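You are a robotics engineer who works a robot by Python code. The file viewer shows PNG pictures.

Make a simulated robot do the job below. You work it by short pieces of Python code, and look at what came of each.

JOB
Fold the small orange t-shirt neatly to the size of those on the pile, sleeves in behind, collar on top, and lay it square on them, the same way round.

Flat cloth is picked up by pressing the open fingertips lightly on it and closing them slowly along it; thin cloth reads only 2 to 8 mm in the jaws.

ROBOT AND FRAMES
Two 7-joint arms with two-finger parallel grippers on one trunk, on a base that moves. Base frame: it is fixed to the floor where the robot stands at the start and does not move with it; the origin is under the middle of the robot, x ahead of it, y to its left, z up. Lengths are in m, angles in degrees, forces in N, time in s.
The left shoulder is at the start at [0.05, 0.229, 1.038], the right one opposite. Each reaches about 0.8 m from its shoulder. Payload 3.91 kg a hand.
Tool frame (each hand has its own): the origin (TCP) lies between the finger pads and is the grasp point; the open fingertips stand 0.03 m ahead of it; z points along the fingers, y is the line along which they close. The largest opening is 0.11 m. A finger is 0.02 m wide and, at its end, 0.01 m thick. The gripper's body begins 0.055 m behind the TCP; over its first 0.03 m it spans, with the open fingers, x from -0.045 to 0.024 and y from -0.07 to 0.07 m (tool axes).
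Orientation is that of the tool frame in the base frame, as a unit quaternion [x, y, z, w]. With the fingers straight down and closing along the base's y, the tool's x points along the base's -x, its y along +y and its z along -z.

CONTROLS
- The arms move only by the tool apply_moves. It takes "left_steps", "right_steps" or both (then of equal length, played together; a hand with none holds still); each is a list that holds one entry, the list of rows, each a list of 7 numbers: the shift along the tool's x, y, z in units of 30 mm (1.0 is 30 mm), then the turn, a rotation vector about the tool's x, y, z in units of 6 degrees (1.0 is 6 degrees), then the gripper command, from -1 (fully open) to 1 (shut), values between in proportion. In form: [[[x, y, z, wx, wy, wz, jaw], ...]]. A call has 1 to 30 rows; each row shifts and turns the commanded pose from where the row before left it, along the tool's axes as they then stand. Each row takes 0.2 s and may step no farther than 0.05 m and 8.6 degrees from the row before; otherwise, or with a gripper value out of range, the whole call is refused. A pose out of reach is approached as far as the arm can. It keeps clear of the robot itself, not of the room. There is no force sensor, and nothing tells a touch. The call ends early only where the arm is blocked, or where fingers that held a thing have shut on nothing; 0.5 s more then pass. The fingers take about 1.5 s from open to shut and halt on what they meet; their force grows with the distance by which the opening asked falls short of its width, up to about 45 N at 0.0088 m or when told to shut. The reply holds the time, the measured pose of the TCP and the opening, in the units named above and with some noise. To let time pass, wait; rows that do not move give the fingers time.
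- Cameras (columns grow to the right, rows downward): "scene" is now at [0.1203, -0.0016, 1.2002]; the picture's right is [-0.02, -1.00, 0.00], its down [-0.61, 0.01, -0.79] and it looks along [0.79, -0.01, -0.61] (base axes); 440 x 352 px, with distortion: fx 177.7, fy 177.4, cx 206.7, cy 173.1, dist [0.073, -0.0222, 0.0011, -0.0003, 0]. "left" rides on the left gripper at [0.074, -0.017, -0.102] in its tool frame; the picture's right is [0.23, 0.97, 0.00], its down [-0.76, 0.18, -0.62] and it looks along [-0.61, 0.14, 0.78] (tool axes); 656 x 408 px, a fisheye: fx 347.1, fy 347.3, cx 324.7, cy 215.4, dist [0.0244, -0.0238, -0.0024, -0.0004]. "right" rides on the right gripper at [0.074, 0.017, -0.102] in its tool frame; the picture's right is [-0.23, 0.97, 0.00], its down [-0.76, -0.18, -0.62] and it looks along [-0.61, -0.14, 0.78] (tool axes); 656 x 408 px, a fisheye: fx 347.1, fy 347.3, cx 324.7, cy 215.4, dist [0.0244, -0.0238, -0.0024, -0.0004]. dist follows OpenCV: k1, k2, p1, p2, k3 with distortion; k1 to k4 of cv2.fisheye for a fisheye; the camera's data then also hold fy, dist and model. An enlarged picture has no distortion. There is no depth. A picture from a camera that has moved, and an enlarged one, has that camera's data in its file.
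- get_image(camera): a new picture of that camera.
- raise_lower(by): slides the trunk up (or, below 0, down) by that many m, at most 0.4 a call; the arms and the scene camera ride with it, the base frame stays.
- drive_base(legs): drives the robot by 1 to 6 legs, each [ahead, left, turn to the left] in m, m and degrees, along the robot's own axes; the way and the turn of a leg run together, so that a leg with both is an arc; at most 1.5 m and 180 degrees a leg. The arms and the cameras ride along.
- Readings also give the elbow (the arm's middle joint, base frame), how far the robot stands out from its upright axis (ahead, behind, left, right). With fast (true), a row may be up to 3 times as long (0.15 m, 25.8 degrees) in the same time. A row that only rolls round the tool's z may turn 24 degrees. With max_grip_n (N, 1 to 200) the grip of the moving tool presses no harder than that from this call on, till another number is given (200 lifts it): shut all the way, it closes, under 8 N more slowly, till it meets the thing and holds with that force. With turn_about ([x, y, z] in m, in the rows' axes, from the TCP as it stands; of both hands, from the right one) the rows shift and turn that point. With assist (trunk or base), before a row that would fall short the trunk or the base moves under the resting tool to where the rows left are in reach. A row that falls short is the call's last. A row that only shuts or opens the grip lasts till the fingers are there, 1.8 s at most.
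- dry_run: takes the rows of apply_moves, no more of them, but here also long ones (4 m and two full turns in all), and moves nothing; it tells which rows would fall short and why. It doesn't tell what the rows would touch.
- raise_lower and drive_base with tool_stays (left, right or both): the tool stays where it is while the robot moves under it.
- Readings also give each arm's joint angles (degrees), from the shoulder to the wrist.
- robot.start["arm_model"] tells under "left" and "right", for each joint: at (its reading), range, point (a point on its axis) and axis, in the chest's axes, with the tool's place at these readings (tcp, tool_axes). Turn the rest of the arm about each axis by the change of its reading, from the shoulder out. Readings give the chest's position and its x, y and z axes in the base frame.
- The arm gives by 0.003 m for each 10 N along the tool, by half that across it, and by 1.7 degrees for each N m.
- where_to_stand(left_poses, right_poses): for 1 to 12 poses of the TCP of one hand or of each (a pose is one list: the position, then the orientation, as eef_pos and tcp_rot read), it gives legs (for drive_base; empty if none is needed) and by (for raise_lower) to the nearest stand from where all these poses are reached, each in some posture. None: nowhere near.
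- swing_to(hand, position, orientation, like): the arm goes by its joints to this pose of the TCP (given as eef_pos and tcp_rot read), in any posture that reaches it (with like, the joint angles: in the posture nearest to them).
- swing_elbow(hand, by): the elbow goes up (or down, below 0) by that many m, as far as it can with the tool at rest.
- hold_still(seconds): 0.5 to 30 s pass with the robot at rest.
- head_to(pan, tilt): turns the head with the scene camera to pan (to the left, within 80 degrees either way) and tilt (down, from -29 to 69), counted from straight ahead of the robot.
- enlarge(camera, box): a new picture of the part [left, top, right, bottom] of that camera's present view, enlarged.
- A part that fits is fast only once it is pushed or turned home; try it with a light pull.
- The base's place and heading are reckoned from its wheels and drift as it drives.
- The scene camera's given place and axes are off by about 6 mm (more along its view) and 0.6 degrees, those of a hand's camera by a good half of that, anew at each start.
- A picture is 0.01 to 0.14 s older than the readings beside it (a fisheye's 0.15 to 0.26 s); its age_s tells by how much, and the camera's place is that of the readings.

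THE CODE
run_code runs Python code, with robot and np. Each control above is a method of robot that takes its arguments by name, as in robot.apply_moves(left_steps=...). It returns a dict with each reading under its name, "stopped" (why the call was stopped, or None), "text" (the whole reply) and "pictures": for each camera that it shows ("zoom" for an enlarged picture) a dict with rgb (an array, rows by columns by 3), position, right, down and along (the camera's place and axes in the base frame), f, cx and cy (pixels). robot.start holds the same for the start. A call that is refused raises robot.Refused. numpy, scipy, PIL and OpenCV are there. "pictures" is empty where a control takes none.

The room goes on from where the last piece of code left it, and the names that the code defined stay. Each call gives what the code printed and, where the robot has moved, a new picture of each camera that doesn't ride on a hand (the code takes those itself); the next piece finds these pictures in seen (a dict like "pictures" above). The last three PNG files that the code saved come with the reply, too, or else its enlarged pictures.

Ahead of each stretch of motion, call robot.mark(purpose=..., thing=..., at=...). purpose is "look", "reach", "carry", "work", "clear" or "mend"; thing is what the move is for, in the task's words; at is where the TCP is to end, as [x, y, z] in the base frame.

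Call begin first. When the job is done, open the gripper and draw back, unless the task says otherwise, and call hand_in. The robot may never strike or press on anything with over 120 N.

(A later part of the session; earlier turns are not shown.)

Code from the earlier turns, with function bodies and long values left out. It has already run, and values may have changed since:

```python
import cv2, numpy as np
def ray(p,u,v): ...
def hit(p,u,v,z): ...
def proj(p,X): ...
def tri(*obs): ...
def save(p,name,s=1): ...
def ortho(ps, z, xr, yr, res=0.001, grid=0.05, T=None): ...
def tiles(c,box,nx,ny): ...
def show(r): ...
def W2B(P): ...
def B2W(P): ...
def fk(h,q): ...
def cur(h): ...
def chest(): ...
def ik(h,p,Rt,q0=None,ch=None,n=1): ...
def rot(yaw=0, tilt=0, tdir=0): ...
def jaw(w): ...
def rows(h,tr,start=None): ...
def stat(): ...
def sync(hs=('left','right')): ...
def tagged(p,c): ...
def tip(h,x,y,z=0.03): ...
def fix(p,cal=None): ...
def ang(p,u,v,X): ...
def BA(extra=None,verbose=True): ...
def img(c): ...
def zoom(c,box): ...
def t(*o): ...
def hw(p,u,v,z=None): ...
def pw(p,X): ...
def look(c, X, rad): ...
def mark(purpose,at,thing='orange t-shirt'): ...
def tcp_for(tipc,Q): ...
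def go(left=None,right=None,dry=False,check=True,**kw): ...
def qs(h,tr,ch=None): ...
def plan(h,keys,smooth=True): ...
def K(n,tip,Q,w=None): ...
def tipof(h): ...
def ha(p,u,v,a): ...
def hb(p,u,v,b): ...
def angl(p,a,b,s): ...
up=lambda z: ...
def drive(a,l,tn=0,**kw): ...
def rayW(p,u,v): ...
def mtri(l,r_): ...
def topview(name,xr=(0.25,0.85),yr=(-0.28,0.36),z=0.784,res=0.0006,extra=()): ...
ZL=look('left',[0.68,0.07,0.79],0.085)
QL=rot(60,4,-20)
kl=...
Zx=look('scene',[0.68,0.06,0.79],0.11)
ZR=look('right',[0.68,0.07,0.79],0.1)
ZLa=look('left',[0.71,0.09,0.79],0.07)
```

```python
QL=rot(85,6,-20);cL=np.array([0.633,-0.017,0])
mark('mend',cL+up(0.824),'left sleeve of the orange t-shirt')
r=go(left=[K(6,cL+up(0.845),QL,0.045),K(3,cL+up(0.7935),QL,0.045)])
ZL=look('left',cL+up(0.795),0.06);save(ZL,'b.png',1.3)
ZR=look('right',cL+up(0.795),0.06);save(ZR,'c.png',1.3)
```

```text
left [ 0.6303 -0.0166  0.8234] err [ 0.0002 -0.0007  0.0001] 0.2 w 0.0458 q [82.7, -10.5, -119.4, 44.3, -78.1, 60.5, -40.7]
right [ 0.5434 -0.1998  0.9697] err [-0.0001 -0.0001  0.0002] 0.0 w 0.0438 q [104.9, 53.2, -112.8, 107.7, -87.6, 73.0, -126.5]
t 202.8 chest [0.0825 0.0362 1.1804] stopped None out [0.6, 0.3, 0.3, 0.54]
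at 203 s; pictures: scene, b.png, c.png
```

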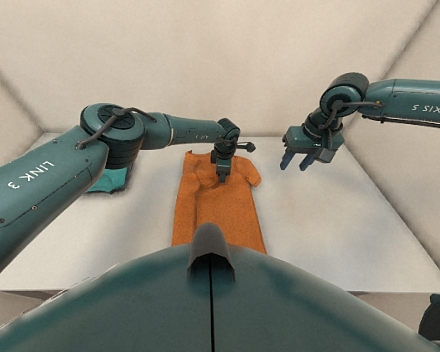

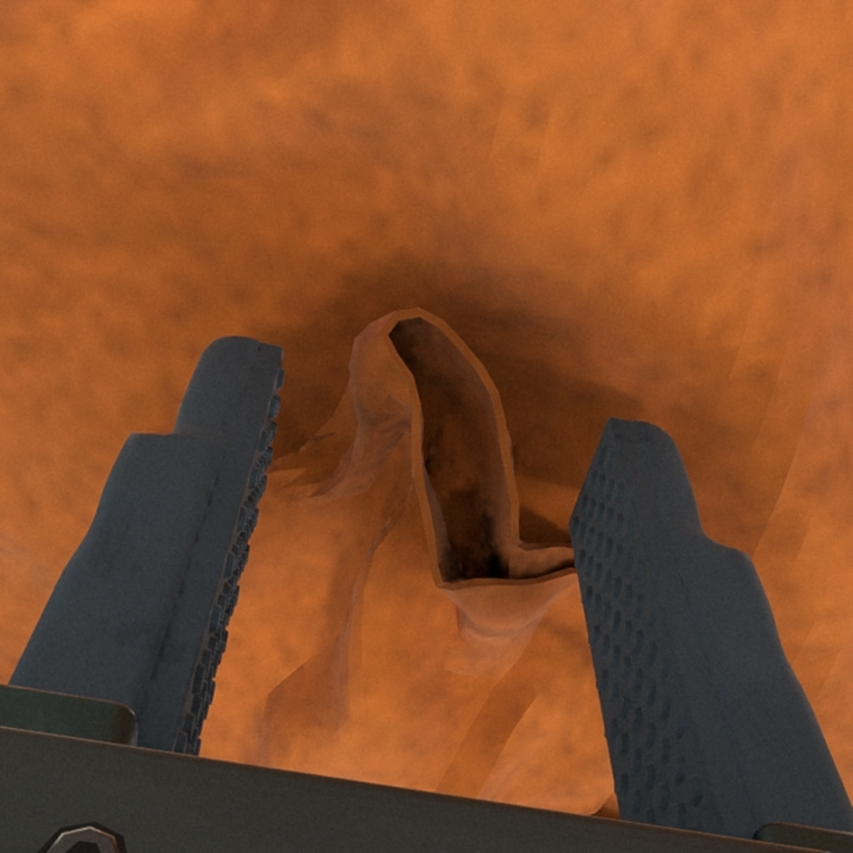

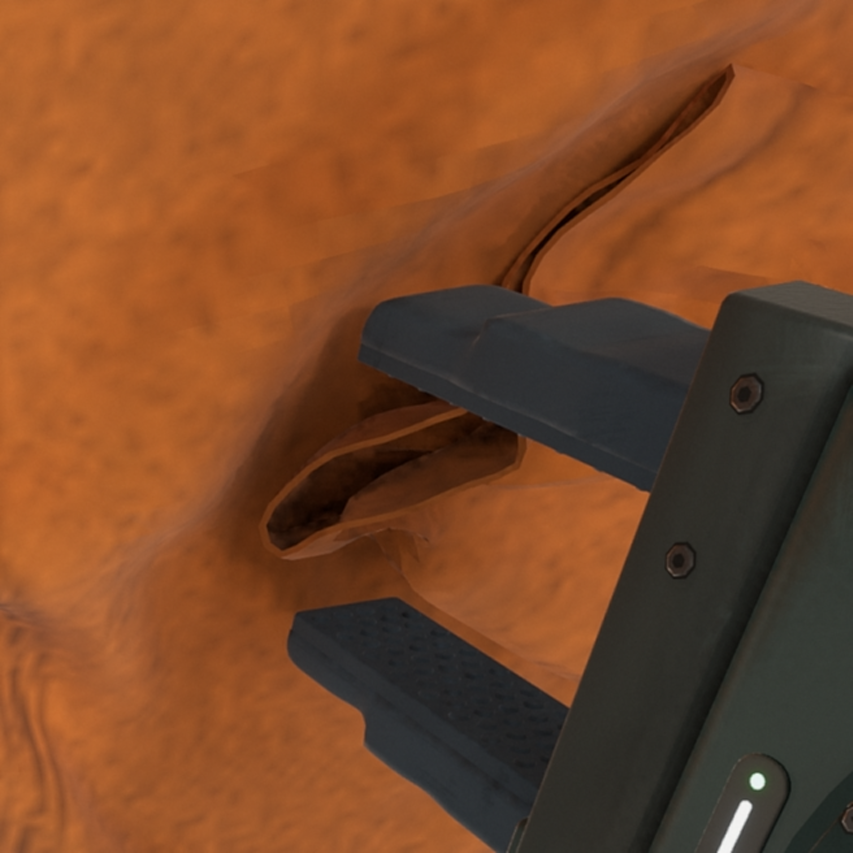

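```python
r=go(left=[K(1,cL+up(0.792),QL,0.035),K(4,cL+up(0.792),QL,0.0),(1,None,None,0.0)])
kl=[K(5,[0.655,0.035,0.865],rot(100,8,-20),0),K(6,[0.68,0.13,0.91],rot(115,10,-15),0)]
r=go(left=kl)
Zx=look('scene',[0.68,0.09,0.82],0.14);save(Zx,'a.png',2.2)
ZR=look('right',[0.68,0.09,0.82],0.13);save(ZR,'c.png',1.3)
```

```text
left [ 0.6304 -0.0162  0.8222] err [ 0.0004 -0.0002  0.0004] 0.2 w 0.0032 q [82.5, -10.6, -119.5, 44.1, -78.2, 60.4, -40.8]
right [ 0.5434 -0.1997  0.9697] err [-0.0001 -0.      0.0002] 0.0 w 0.0438 q [104.9, 53.2, -112.8, 107.7, -87.6, 73.0, -126.5]
t 204.9 chest [0.0825 0.0362 1.1804] stopped None out [0.6, 0.3, 0.3, 0.54]
left [0.6749 0.1307 0.9398] err [-0.0001 -0.0006  0.0003] 0.4 w 0.0032 q [100.3, 14.1, -119.8, 67.0, -75.1, 61.0, -16.8]
right [ 0.5434 -0.1999  0.9697] err [-0.0001 -0.0002  0.0002] 0.0 w 0.0438 q [104.9, 53.3, -112.8, 107.7, -87.6, 73.0, -126.5]
t 207.6 chest [0.0826 0.0361 1.18  ] stopped None out [0.64, 0.3, 0.36, 0.54]
at 208 s; pictures: scene, a.png, c.png
```

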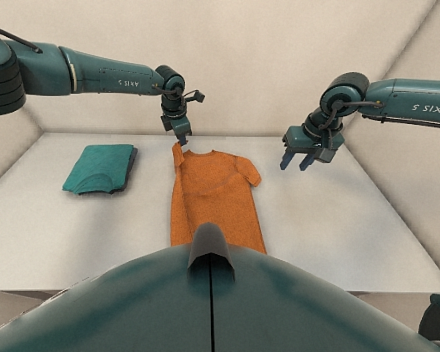

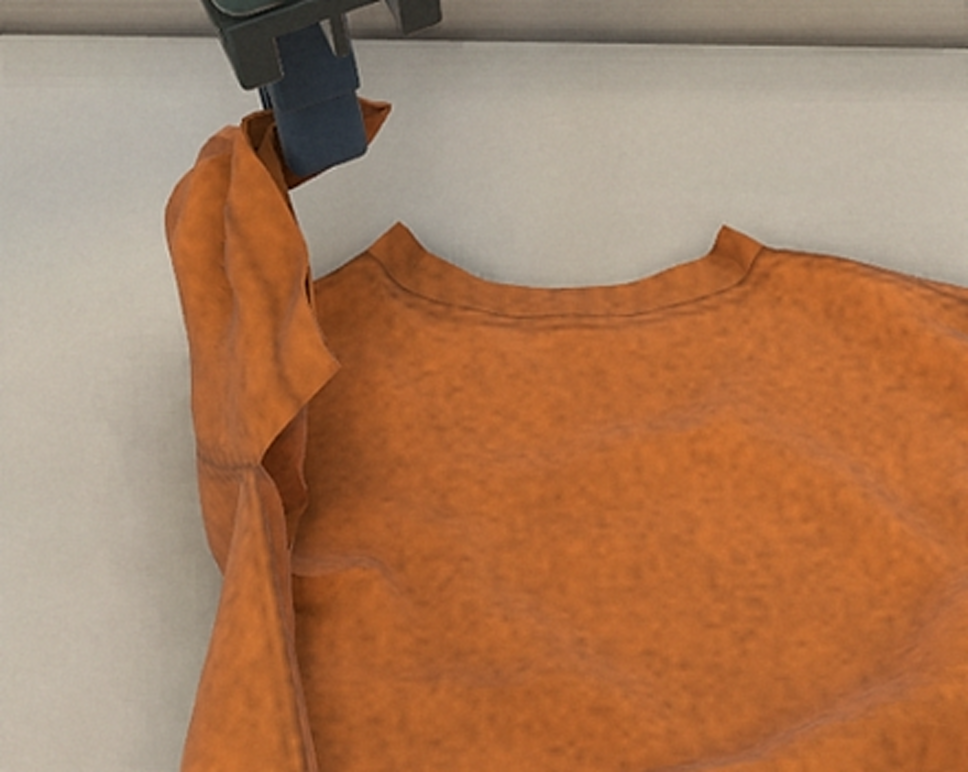

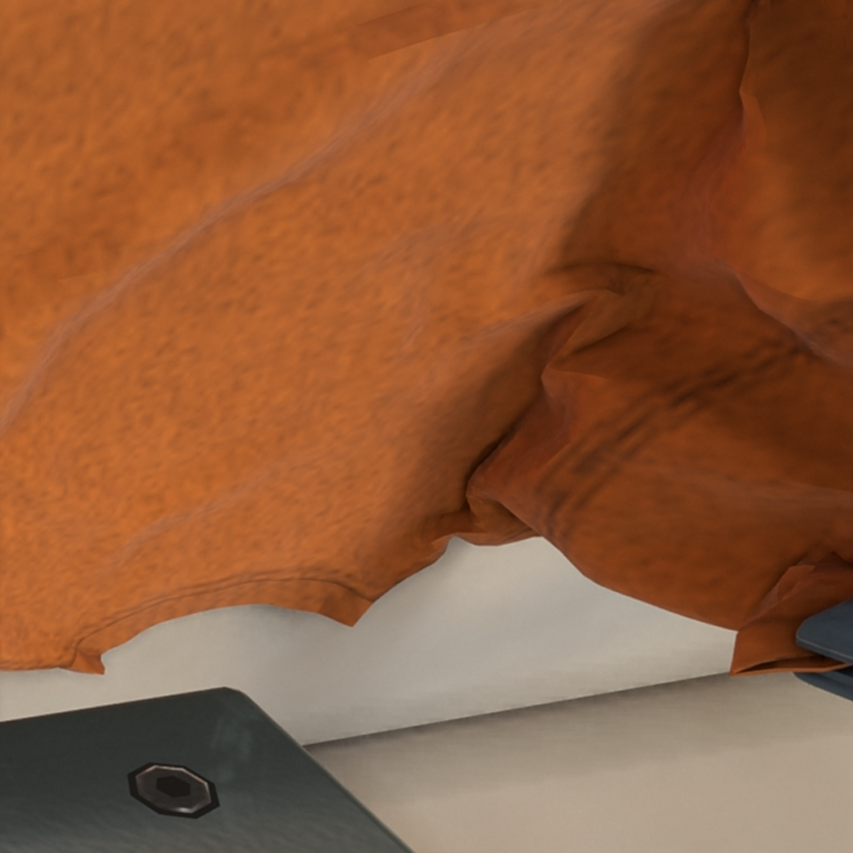

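```python
QL=rot(118,8,-20)
r=go(left=[K(4,[0.673,0.075,0.878],rot(117,9,-20),0),K(5,[0.658,0.027,0.803],QL,0)])
TS=topview('a.png',z=0.790,xr=(0.35,0.83),yr=(-0.22,0.22),res=0.0005)
save(img('left'),'b.png',1.3)
ZR=look('right',[0.68,0.09,0.8],0.12);save(ZR,'c.png',1.3)
```

```text
left [0.654  0.0277 0.8332] err [-0.     -0.0007  0.0005] 0.3 w 0.0032 q [85.5, -4.3, -120.8, 48.5, -77.0, 57.7, -10.4]
right [ 0.5434 -0.1998  0.9697] err [-0.0001 -0.0001  0.0002] 0.0 w 0.0438 q [104.9, 53.2, -112.8, 107.7, -87.6, 73.0, -126.5]
t 210.5 chest [0.0826 0.0361 1.18  ] stopped None out [0.63, 0.3, 0.3, 0.54]
at 211 s; pictures: scene, a.png, b.png, c.png
```

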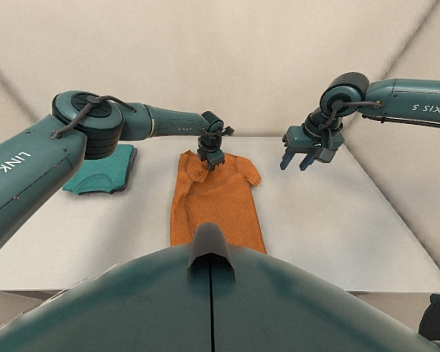

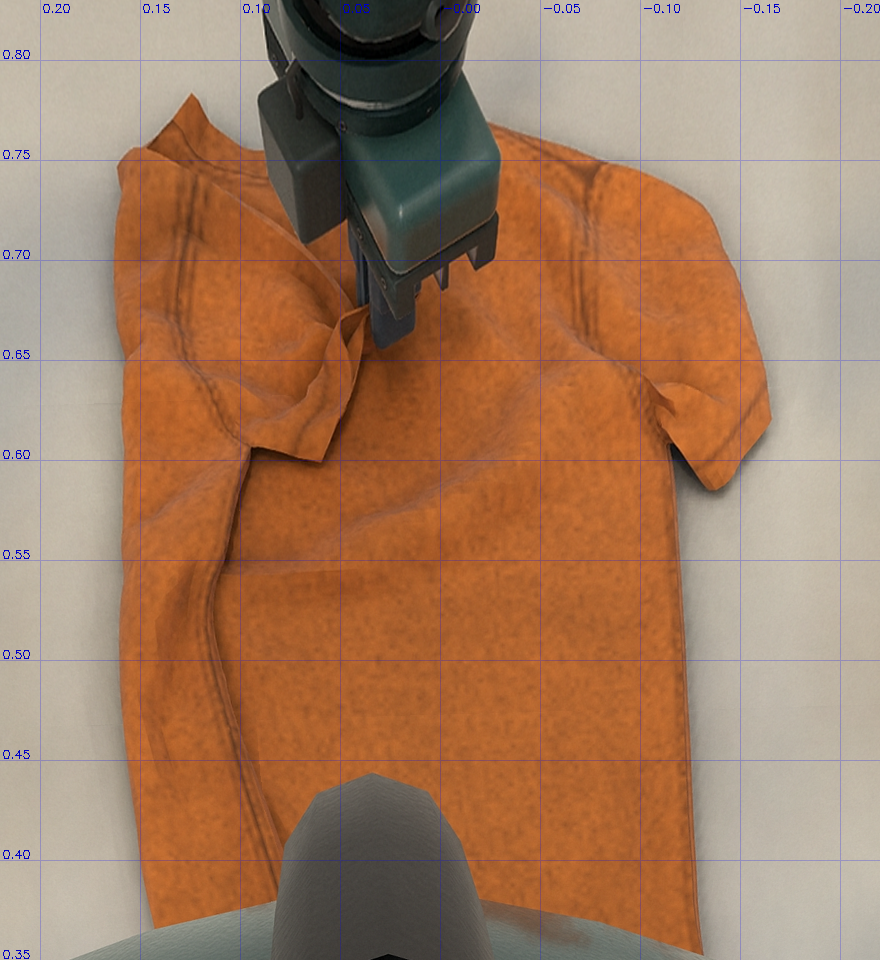

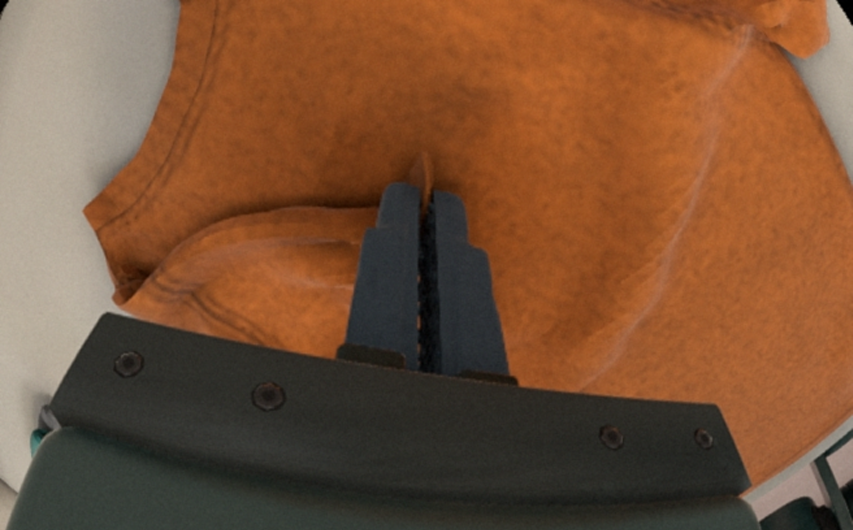

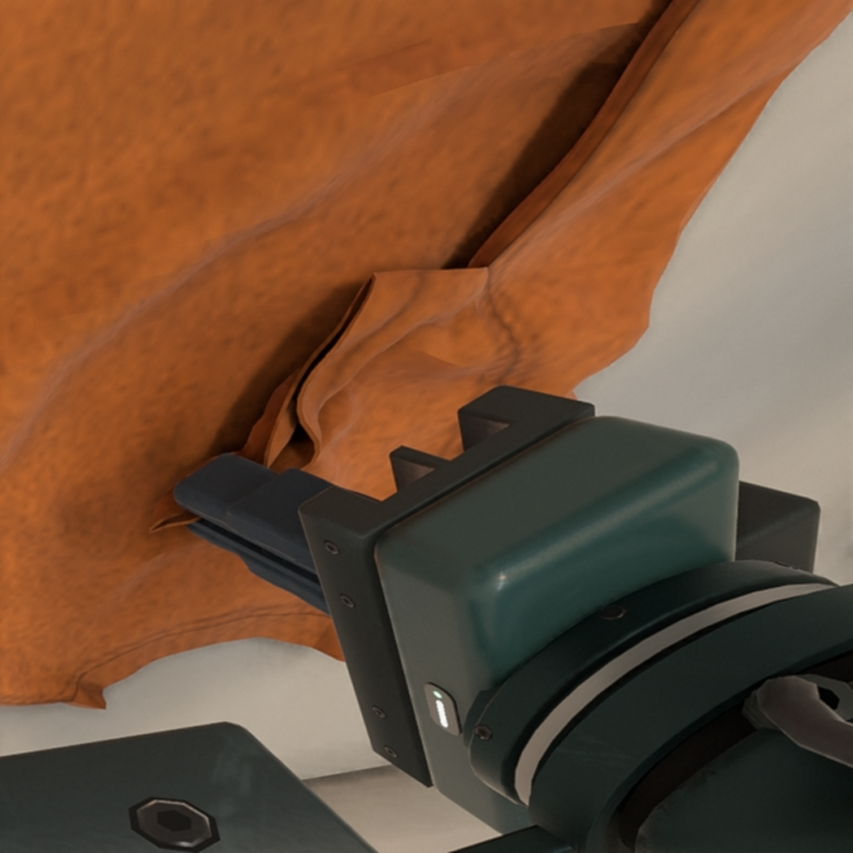

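```python
QL=rot(128,9,-20)
r=go(left=[K(4,[0.678,0.016,0.804],QL,0)])
TS=topview('a.png',z=0.790,xr=(0.35,0.83),yr=(-0.22,0.22),res=0.0005)
```

```text
left [0.6738 0.0171 0.8343] err [ 0.0002 -0.0005  0.0007] 0.3 w 0.0032 q [82.7, -9.0, -119.6, 37.2, -75.2, 59.3, -6.8]
right [ 0.5434 -0.1997  0.9697] err [-0.0001 -0.      0.0002] 0.0 w 0.0438 q [104.9, 53.2, -112.8, 107.7, -87.6, 73.0, -126.5]
t 211.9 chest [0.0824 0.0362 1.18  ] stopped None out [0.66, 0.3, 0.3, 0.54]
at 212 s; pictures: scene, a.png
```

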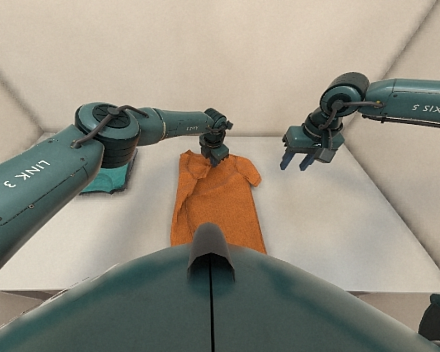

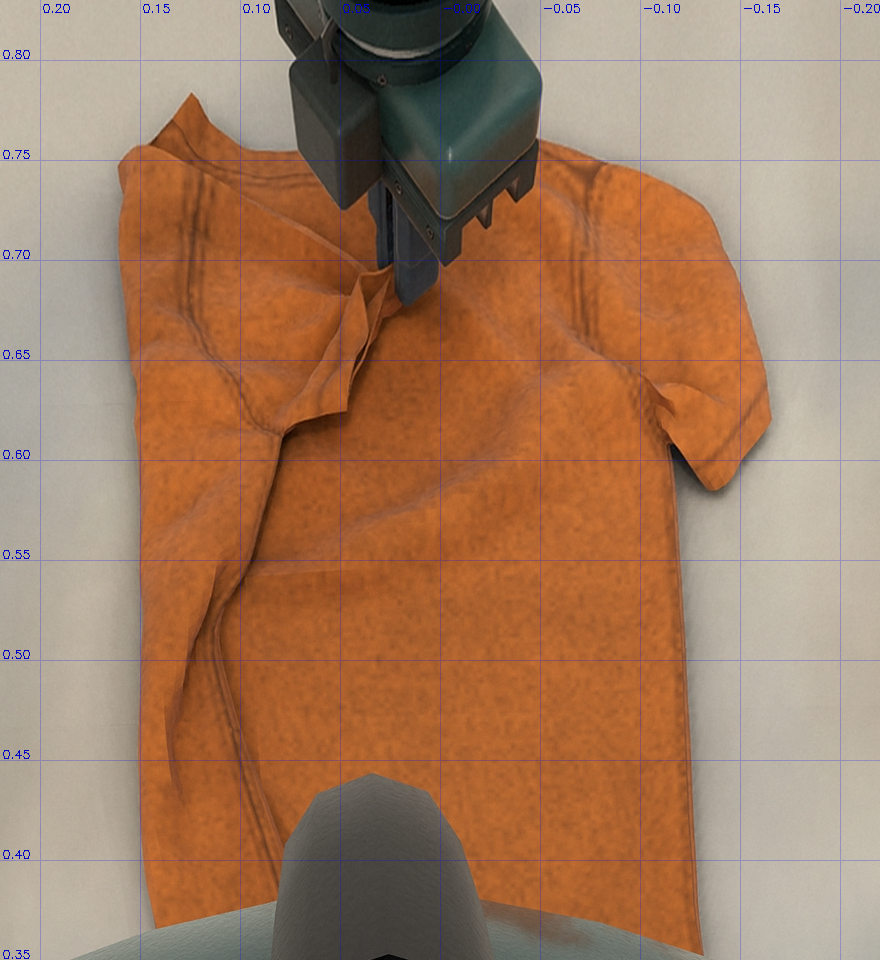

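```python
QLh=rot(0,3,90);cLh=np.array([0.342,-0.127,0])
QRs=rot(15,5,50);cRs=np.array([0.673,-0.1445,0])
kl=[K(2,[0.674,0.016,0.797],QL,0.0),K(2,[0.673,0.015,0.796],QL,0.022),K(3,[0.655,-0.002,0.796],QL,0.022),K(4,[0.62,0.0,0.86],rot(105,6,-20),0.03),K(9,[0.42,-0.06,0.89],rot(35,3,0),0.036),K(6,cLh+up(0.82),QLh,0.036),K(3,cLh+up(0.789),QLh,0.036)]
kr=[(14,None,None,None),K(9,cRs+up(0.84)+[-0.005,-0.005,0],QRs,0.036),K(6,cRs+up(0.795),QRs,0.036)]
d=go(left=kl,right=kr,dry=True);qs('left',plan('left',kl));print(ik('right',tcp_for(cRs+up(0.78),QRs),QRs))
```

```text
left 29 rows; max step 0.028 7.8
right 29 rows; max step 0.026 1.7
every row is in reach
3 [0.6691 0.0173 0.8259] [  82.   -9. -120.   38.  -76.   58.   -6.] 0.0 0.0
6 [0.6581 0.0038 0.8256] [  83.   -9. -121.   41.  -76.   58.   -2.] 0.0 0.0
9 [0.6361 0.0003 0.8547] [  88.   -6. -120.   52.  -77.   59.   -7.] 0.0 0.0
12 [ 0.6027 -0.0002  0.8956] [  95.   -2. -118.   66.  -77.   63.  -19.] 0.0 0.0
15 [ 0.5357 -0.0158  0.9099] [  99.   -0. -117.   82.  -80.   63.  -28.] 0.0 0.0
18 [ 0.4587 -0.0418  0.9182] [ 102.   -4. -115.   93.  -82.   64.  -37.] 0.0 0.0
21 [ 0.4017 -0.0711  0.9163] [ 102.  -10. -113.   96.  -83.   65.  -49.] 0.0 0.0
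24 [ 0.3548 -0.1146  0.8778] [  96.  -21. -115.   90.  -84.   65.  -61.] 0.0 0.0
27 [ 0.342  -0.1286  0.8378] [  78.  -21. -110.   83.  -99.   76.  -73.] 0.0 0.0
29 [ 0.342  -0.1286  0.819 ] [  75.  -21. -111.   81. -101.   76.  -74.] 0.0 0.0
(array([  79.7834,   24.077 , -109.0442,   56.7913,  -83.5257,   60.6966,
       -161.5332]), (np.float64(4.051032663517069e-06), np.float64(0.0010800895713843433)))
at 212 s; pictures: scene
```

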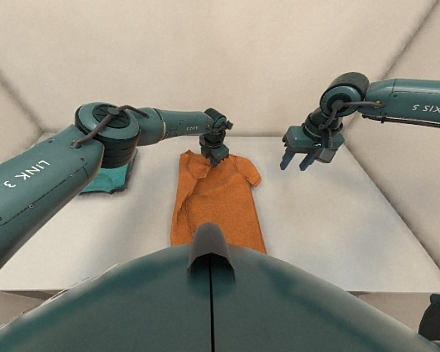

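```python
mark('reach',cRs+up(0.81),'right side of the orange t-shirt')
r=go(left=kl,right=kr)
ZL=look('left',cLh+up(0.785),0.06);ZR=look('right',cRs+up(0.79),0.06)
save(np.hstack([ZL['rgb'],ZR['rgb']]),'a.png',1.1)
save(img('left'),'b.png',1.3);save(img('right'),'c.png',1.3)
```

```text
left [ 0.3425 -0.1292  0.8188] err [ 0.0005 -0.0006 -0.0002] 0.2 w 0.0371 q [75.2, -21.1, -111.0, 81.4, -100.9, 75.9, -74.1]
right [ 0.6705 -0.1471  0.8247] err [-0.0008 -0.0006 -0.0002] 0.2 w 0.0348 q [82.5, 24.9, -111.0, 59.2, -81.6, 60.9, -160.7]
t 219.3 chest [0.0825 0.0362 1.1792] stopped None out [0.63, 0.3, 0.3, 0.42]
at 219 s; pictures: scene, a.png, b.png, c.png
```

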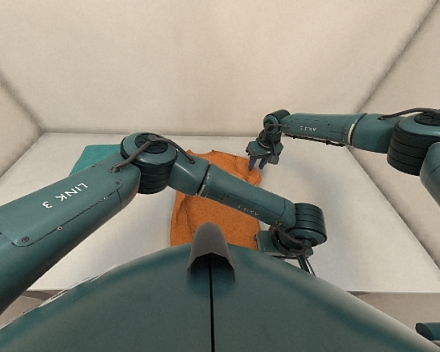

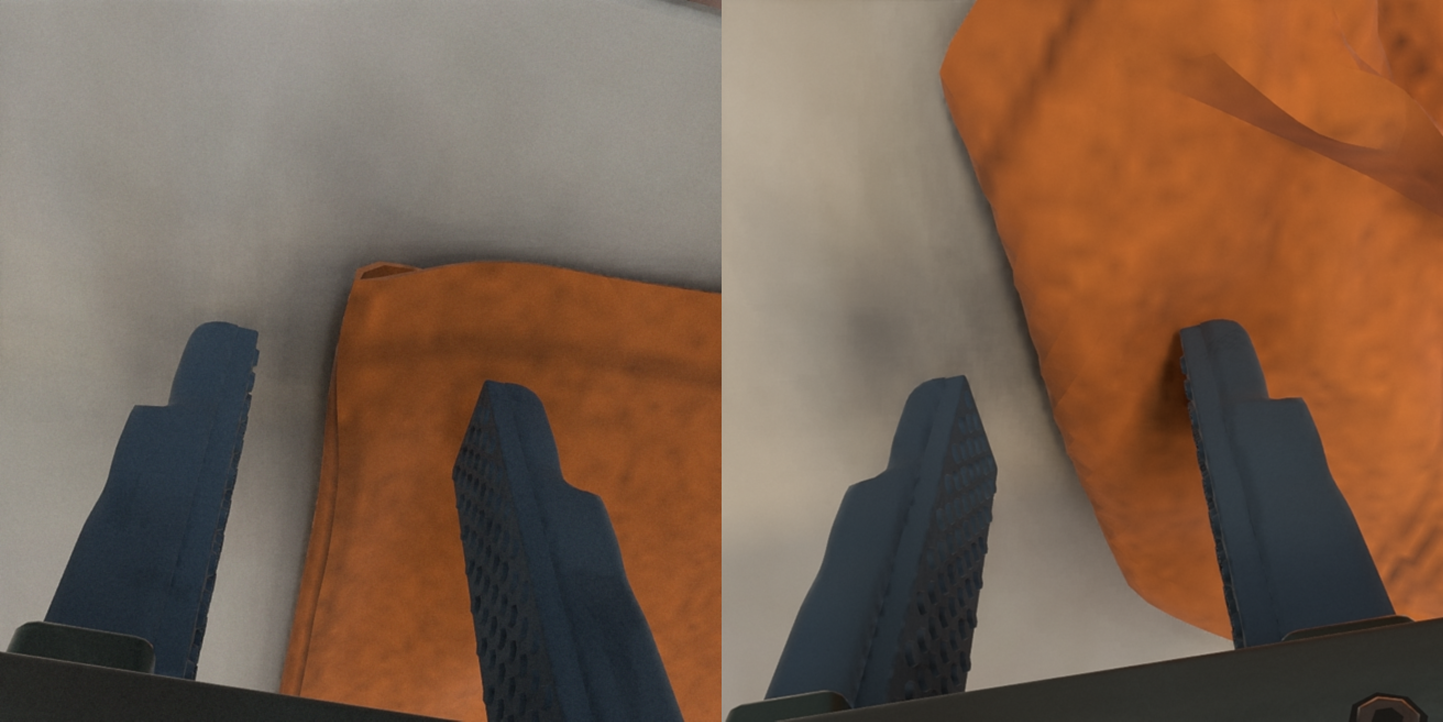

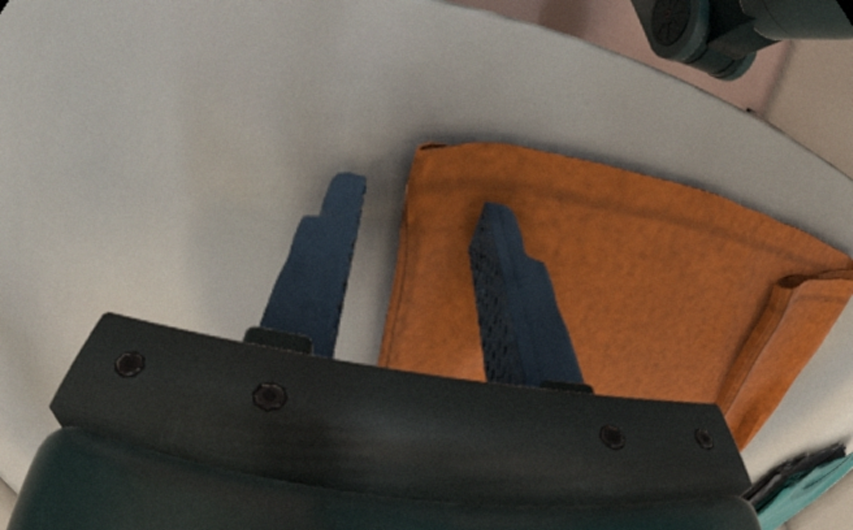

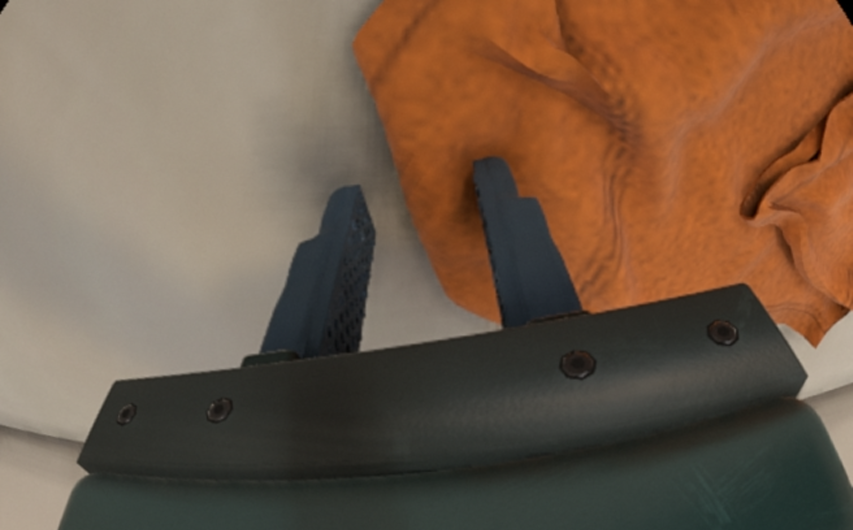

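```python
QRs=rot(15,8,75)
cLh=np.array([0.34,-0.126,0]);cRs=np.array([0.673,-0.144,0])
nR=np.array([-0.26,0.966,0])
mark('work',[0.67,0.06,0.83],'right side of the orange t-shirt')
r=go(left=[K(3,cLh+up(0.779),QLh,0.036)],right=[K(3,cRs+up(0.7795),QRs,0.036)])
r=go(left=[K(7,cLh+[0,0.014,0.779],QLh,0.0),(1,None,None,0.0)],right=[K(7,cRs+0.014*nR+up(0.779),QRs,0.0),(1,None,None,0.0)],smooth=False)
ZL=look('left',cLh+up(0.785),0.06);ZR=look('right',cRs+up(0.79),0.06)
save(np.hstack([ZL['rgb'],ZR['rgb']]),'a.png',1.1)
TS=topview('b.png',z=0.787,xr=(0.33,0.83),yr=(-0.22,0.22),res=0.0005)
```

```text
left [ 0.3404 -0.1287  0.8095] err [ 0.0004 -0.0012  0.0005] 0.1 w 0.0371 q [71.5, -20.4, -109.8, 80.7, -104.7, 77.6, -74.8]
right [ 0.672  -0.1484  0.8116] err [ 0.0001 -0.0004  0.0024] 0.3 w 0.0348 q [79.5, 24.6, -108.6, 54.8, -78.3, 60.3, -166.6]
t 220.2 chest [0.0821 0.0361 1.1797] stopped None out [0.63, 0.3, 0.3, 0.41]
left [ 0.3403 -0.1146  0.8102] err [ 0.0003 -0.0011  0.0012] 0.1 w 0.0023 q [72.3, -18.0, -110.1, 84.4, -105.2, 77.4, -73.5]
right [ 0.6683 -0.1351  0.8118] err [ 0.     -0.0006  0.0031] 0.3 w 0.0026 q [79.8, 23.9, -108.9, 56.5, -79.2, 59.7, -163.9]
t 222.2 chest [0.0822 0.0361 1.1796] stopped None out [0.63, 0.3, 0.3, 0.41]
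at 222 s; pictures: scene, a.png, b.png
```

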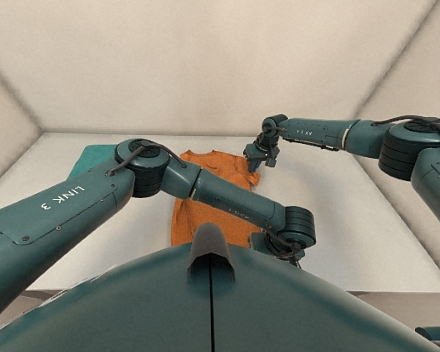

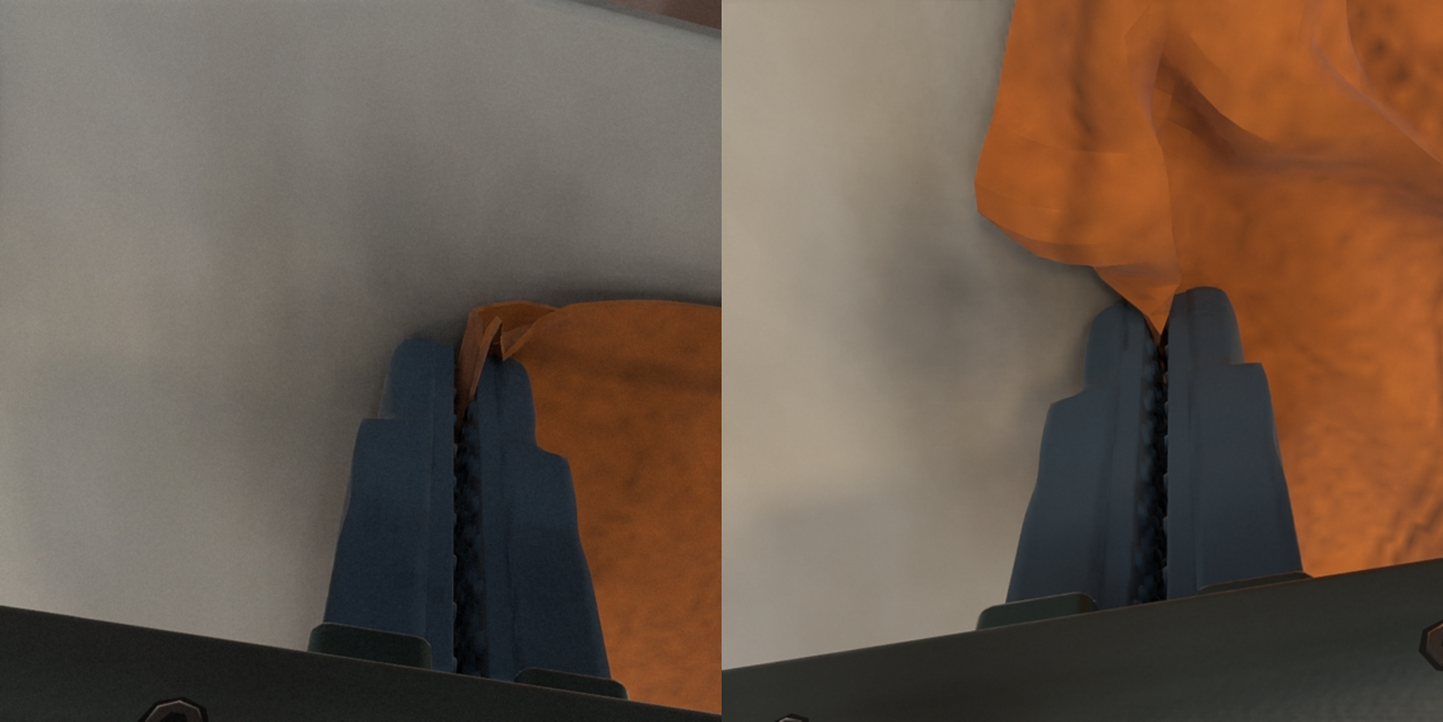

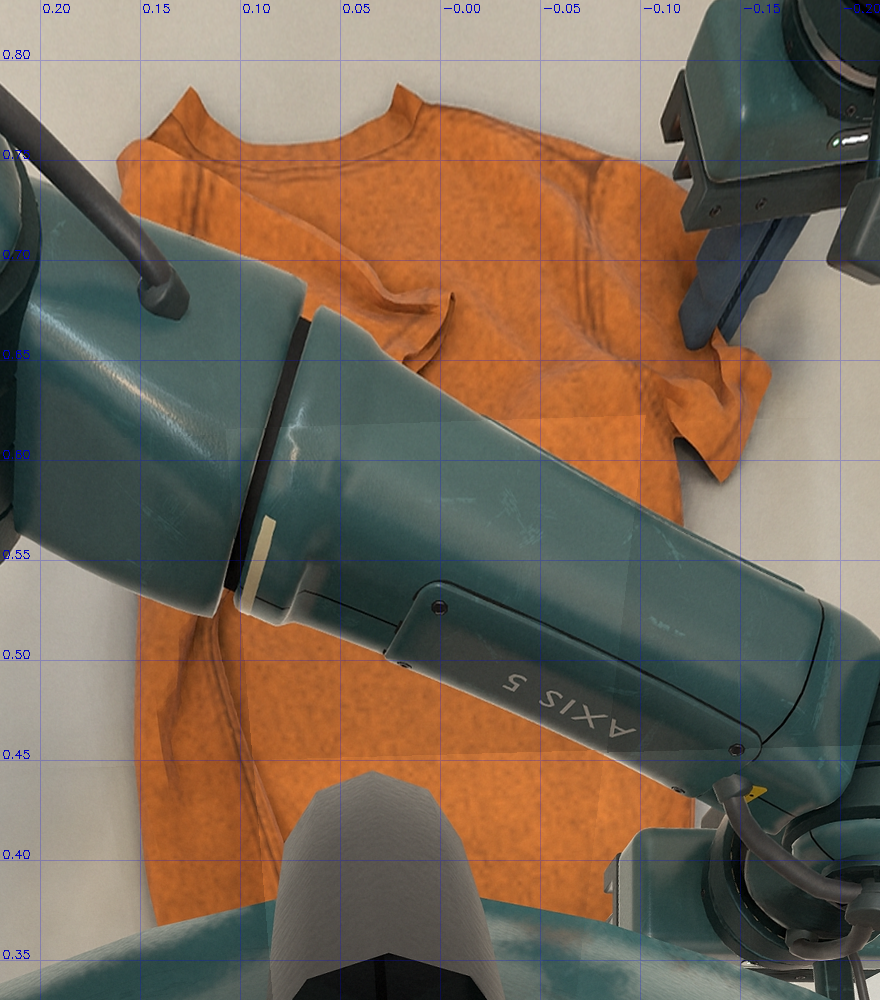

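```python
kl=[K(3,[0.33,-0.112,0.79],rot(0,3,90),0),K(4,[0.328,-0.09,0.816],rot(0,3,90),0),K(4,[0.328,-0.053,0.828],rot(0,0,0),0),K(4,[0.328,-0.02,0.818],rot(0,6,-90),0),K(4,[0.328,-0.003,0.795],rot(0,12,-90),0)]
kr=[K(3,[0.671,-0.128,0.805],rot(13,8,70),0),K(4,[0.672,-0.095,0.85],rot(7,8,50),0),K(4,[0.672,-0.04,0.872],rot(0,10,30),0),K(4,[0.672,0.015,0.855],rot(-8,12,20),0),K(4,[0.672,0.048,0.815],rot(-15,14,15),0)]
r=go(left=kl,right=kr)
TS=topview('a.png',z=0.789,xr=(0.33,0.83),yr=(-0.22,0.22),res=0.0005)
save(img('left'),'b.png',1.3);save(img('right'),'c.png',1.3)
```

```text
left [0.3285 0.0019 0.8249] err [ 0.0005 -0.0013  0.0006] 0.4 w 0.0023 q [74.7, 11.7, -112.4, 119.0, -121.4, 65.4, -65.2]
right [0.6647 0.046  0.8447] err [-0.0002 -0.0001  0.0006] 0.2 w 0.0023 q [84.0, 2.3, -112.4, 56.7, -92.9, 57.6, -105.2]
t 226.5 chest [0.0826 0.036  1.1796] stopped None out [0.62, 0.3, 0.34, 0.3]
at 228 s; pictures: scene, a.png, b.png, c.png
```

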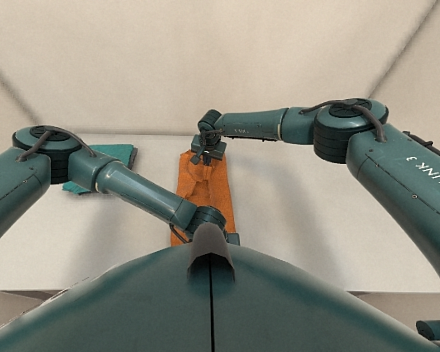

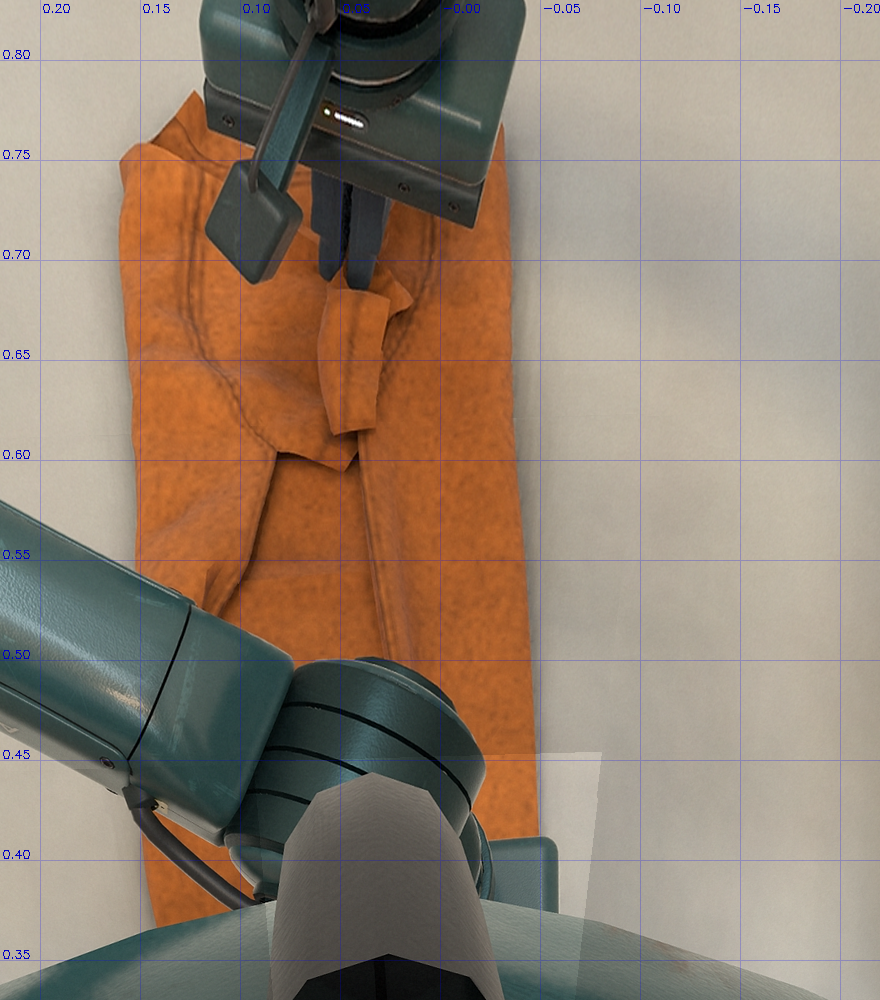

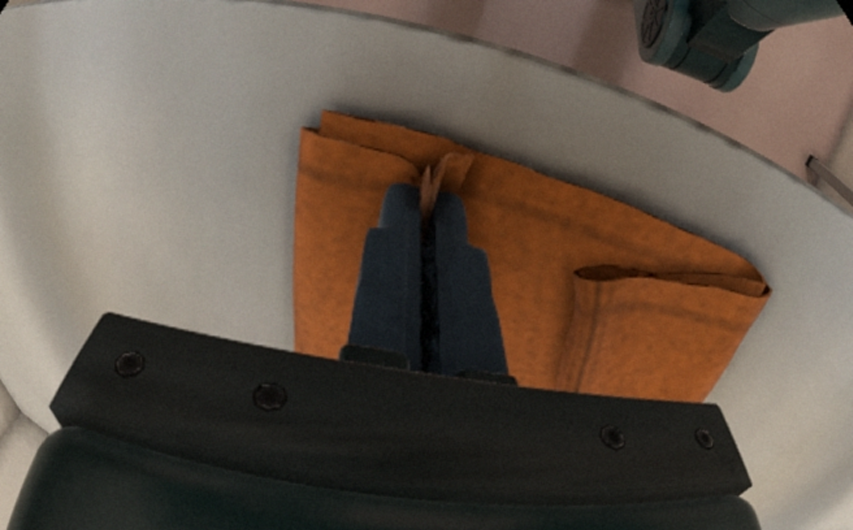

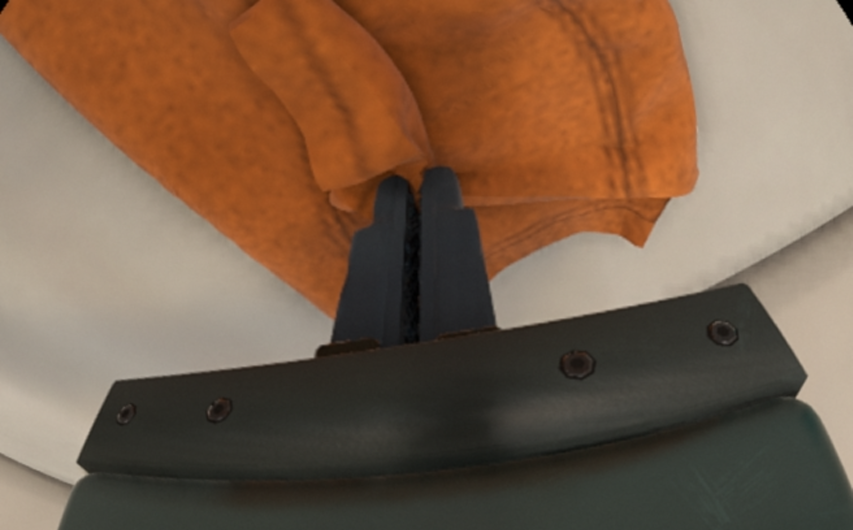

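```python
Lk=img('left');Zl=[zoom('left',b) for b in([200,50,420,290],[400,90,620,320])]
o1=ortho([fix(q) for q in [Lk]+Zl],0.785,(0.25,0.45),(-0.1,0.2),res=0.0004,grid=0.05,T=W2B);save(o1,'a.png',1.3)
Zx=look('scene',[0.67,0.05,0.8],0.08);save(Zx,'b.png',2)
```

```text
at 228 s; pictures: a.png, b.png
```

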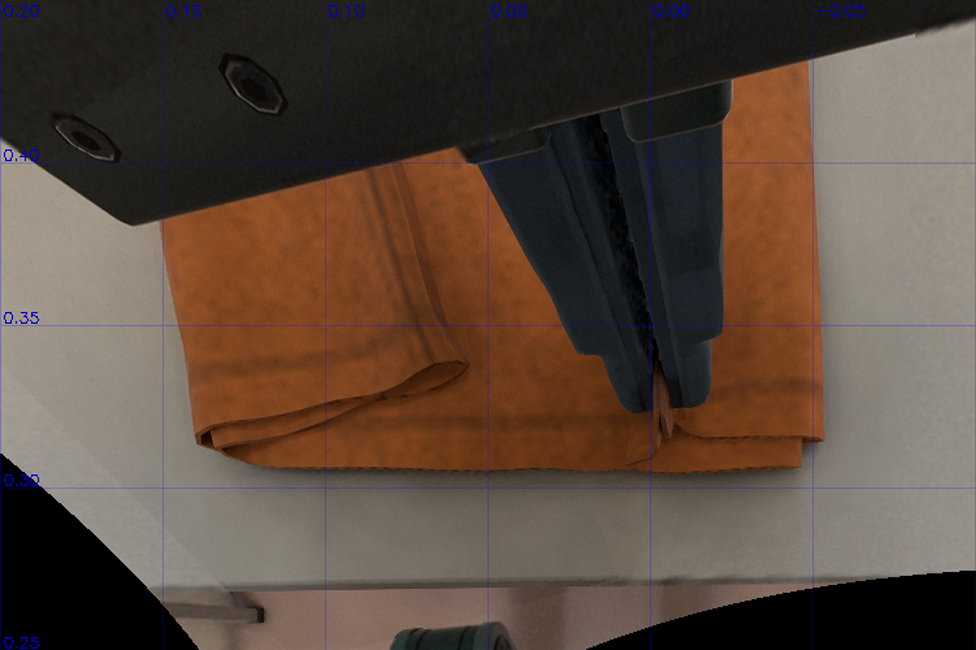

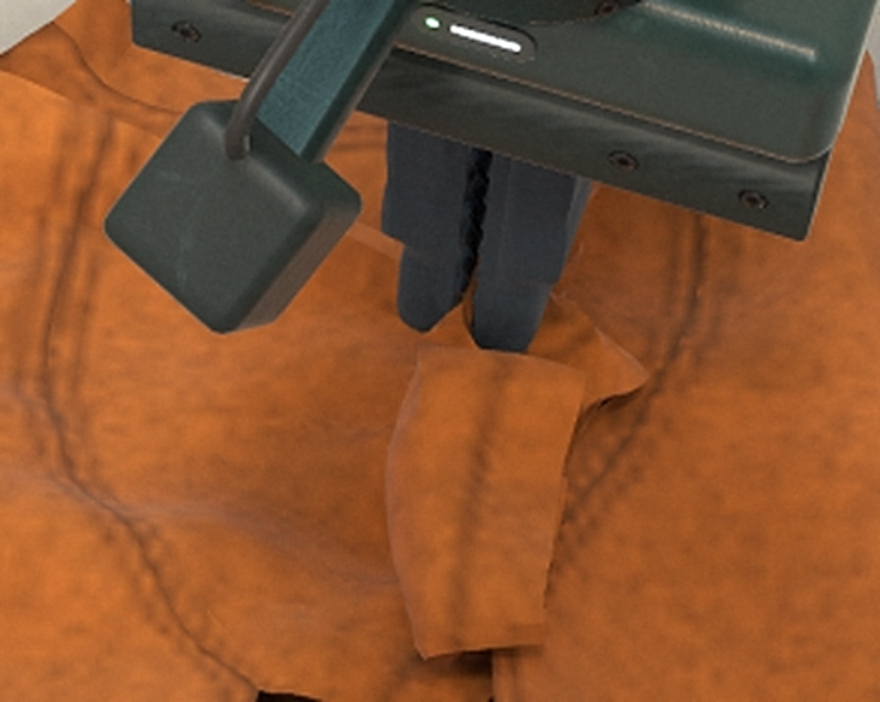

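```python
QRa=rot(-15,14,15)
kl=[K(2,[0.327,-0.002,0.79],rot(0,12,-90),0.0),K(2,[0.327,-0.002,0.789],rot(0,12,-90),0.022),K(3,[0.327,0.026,0.79],rot(0,12,-90),0.022),K(4,[0.33,0.05,0.85],rot(0,8,-90),0.035),K(8,[0.35,0.2,0.92],rot(0,5,-90),0.04)]
kr=[K(2,[0.67,0.05,0.807],QRa,0.0),K(2,[0.668,0.052,0.805],QRa,0.022),K(4,[0.655,0.105,0.804],QRa,0.022),K(3,[0.65,0.11,0.85],QRa,0.03),K(8,[0.55,-0.1,0.94],rot(-20,8,15),0.04)]
mark('clear',[0.55,-0.1,0.97])
r=go(left=kl,right=kr)
TS=topview('a.png',z=0.789,xr=(0.33,0.83),yr=(-0.22,0.22),res=0.0005)
Zx=look('scene',[0.67,0.06,0.8],0.12);save(Zx,'b.png',2.2)
ZR=look('right',[0.67,0.06,0.8],0.12);save(ZR,'c.png',1.4)
```

```text
left [0.3495 0.2016 0.9505] err [-0.0005 -0.001   0.0006] 0.2 w 0.0406 q [96.6, 55.0, -107.3, 143.7, -97.4, 75.1, -92.0]
right [ 0.5457 -0.1009  0.9705] err [-0.0003  0.0002  0.0008] 0.1 w 0.04 q [106.2, 37.9, -113.9, 107.3, -88.2, 68.3, -91.5]
t 232.6 chest [0.0826 0.0362 1.1789] stopped None out [0.5, 0.3, 0.54, 0.48]
at 233 s; pictures: scene, a.png, b.png, c.png
```

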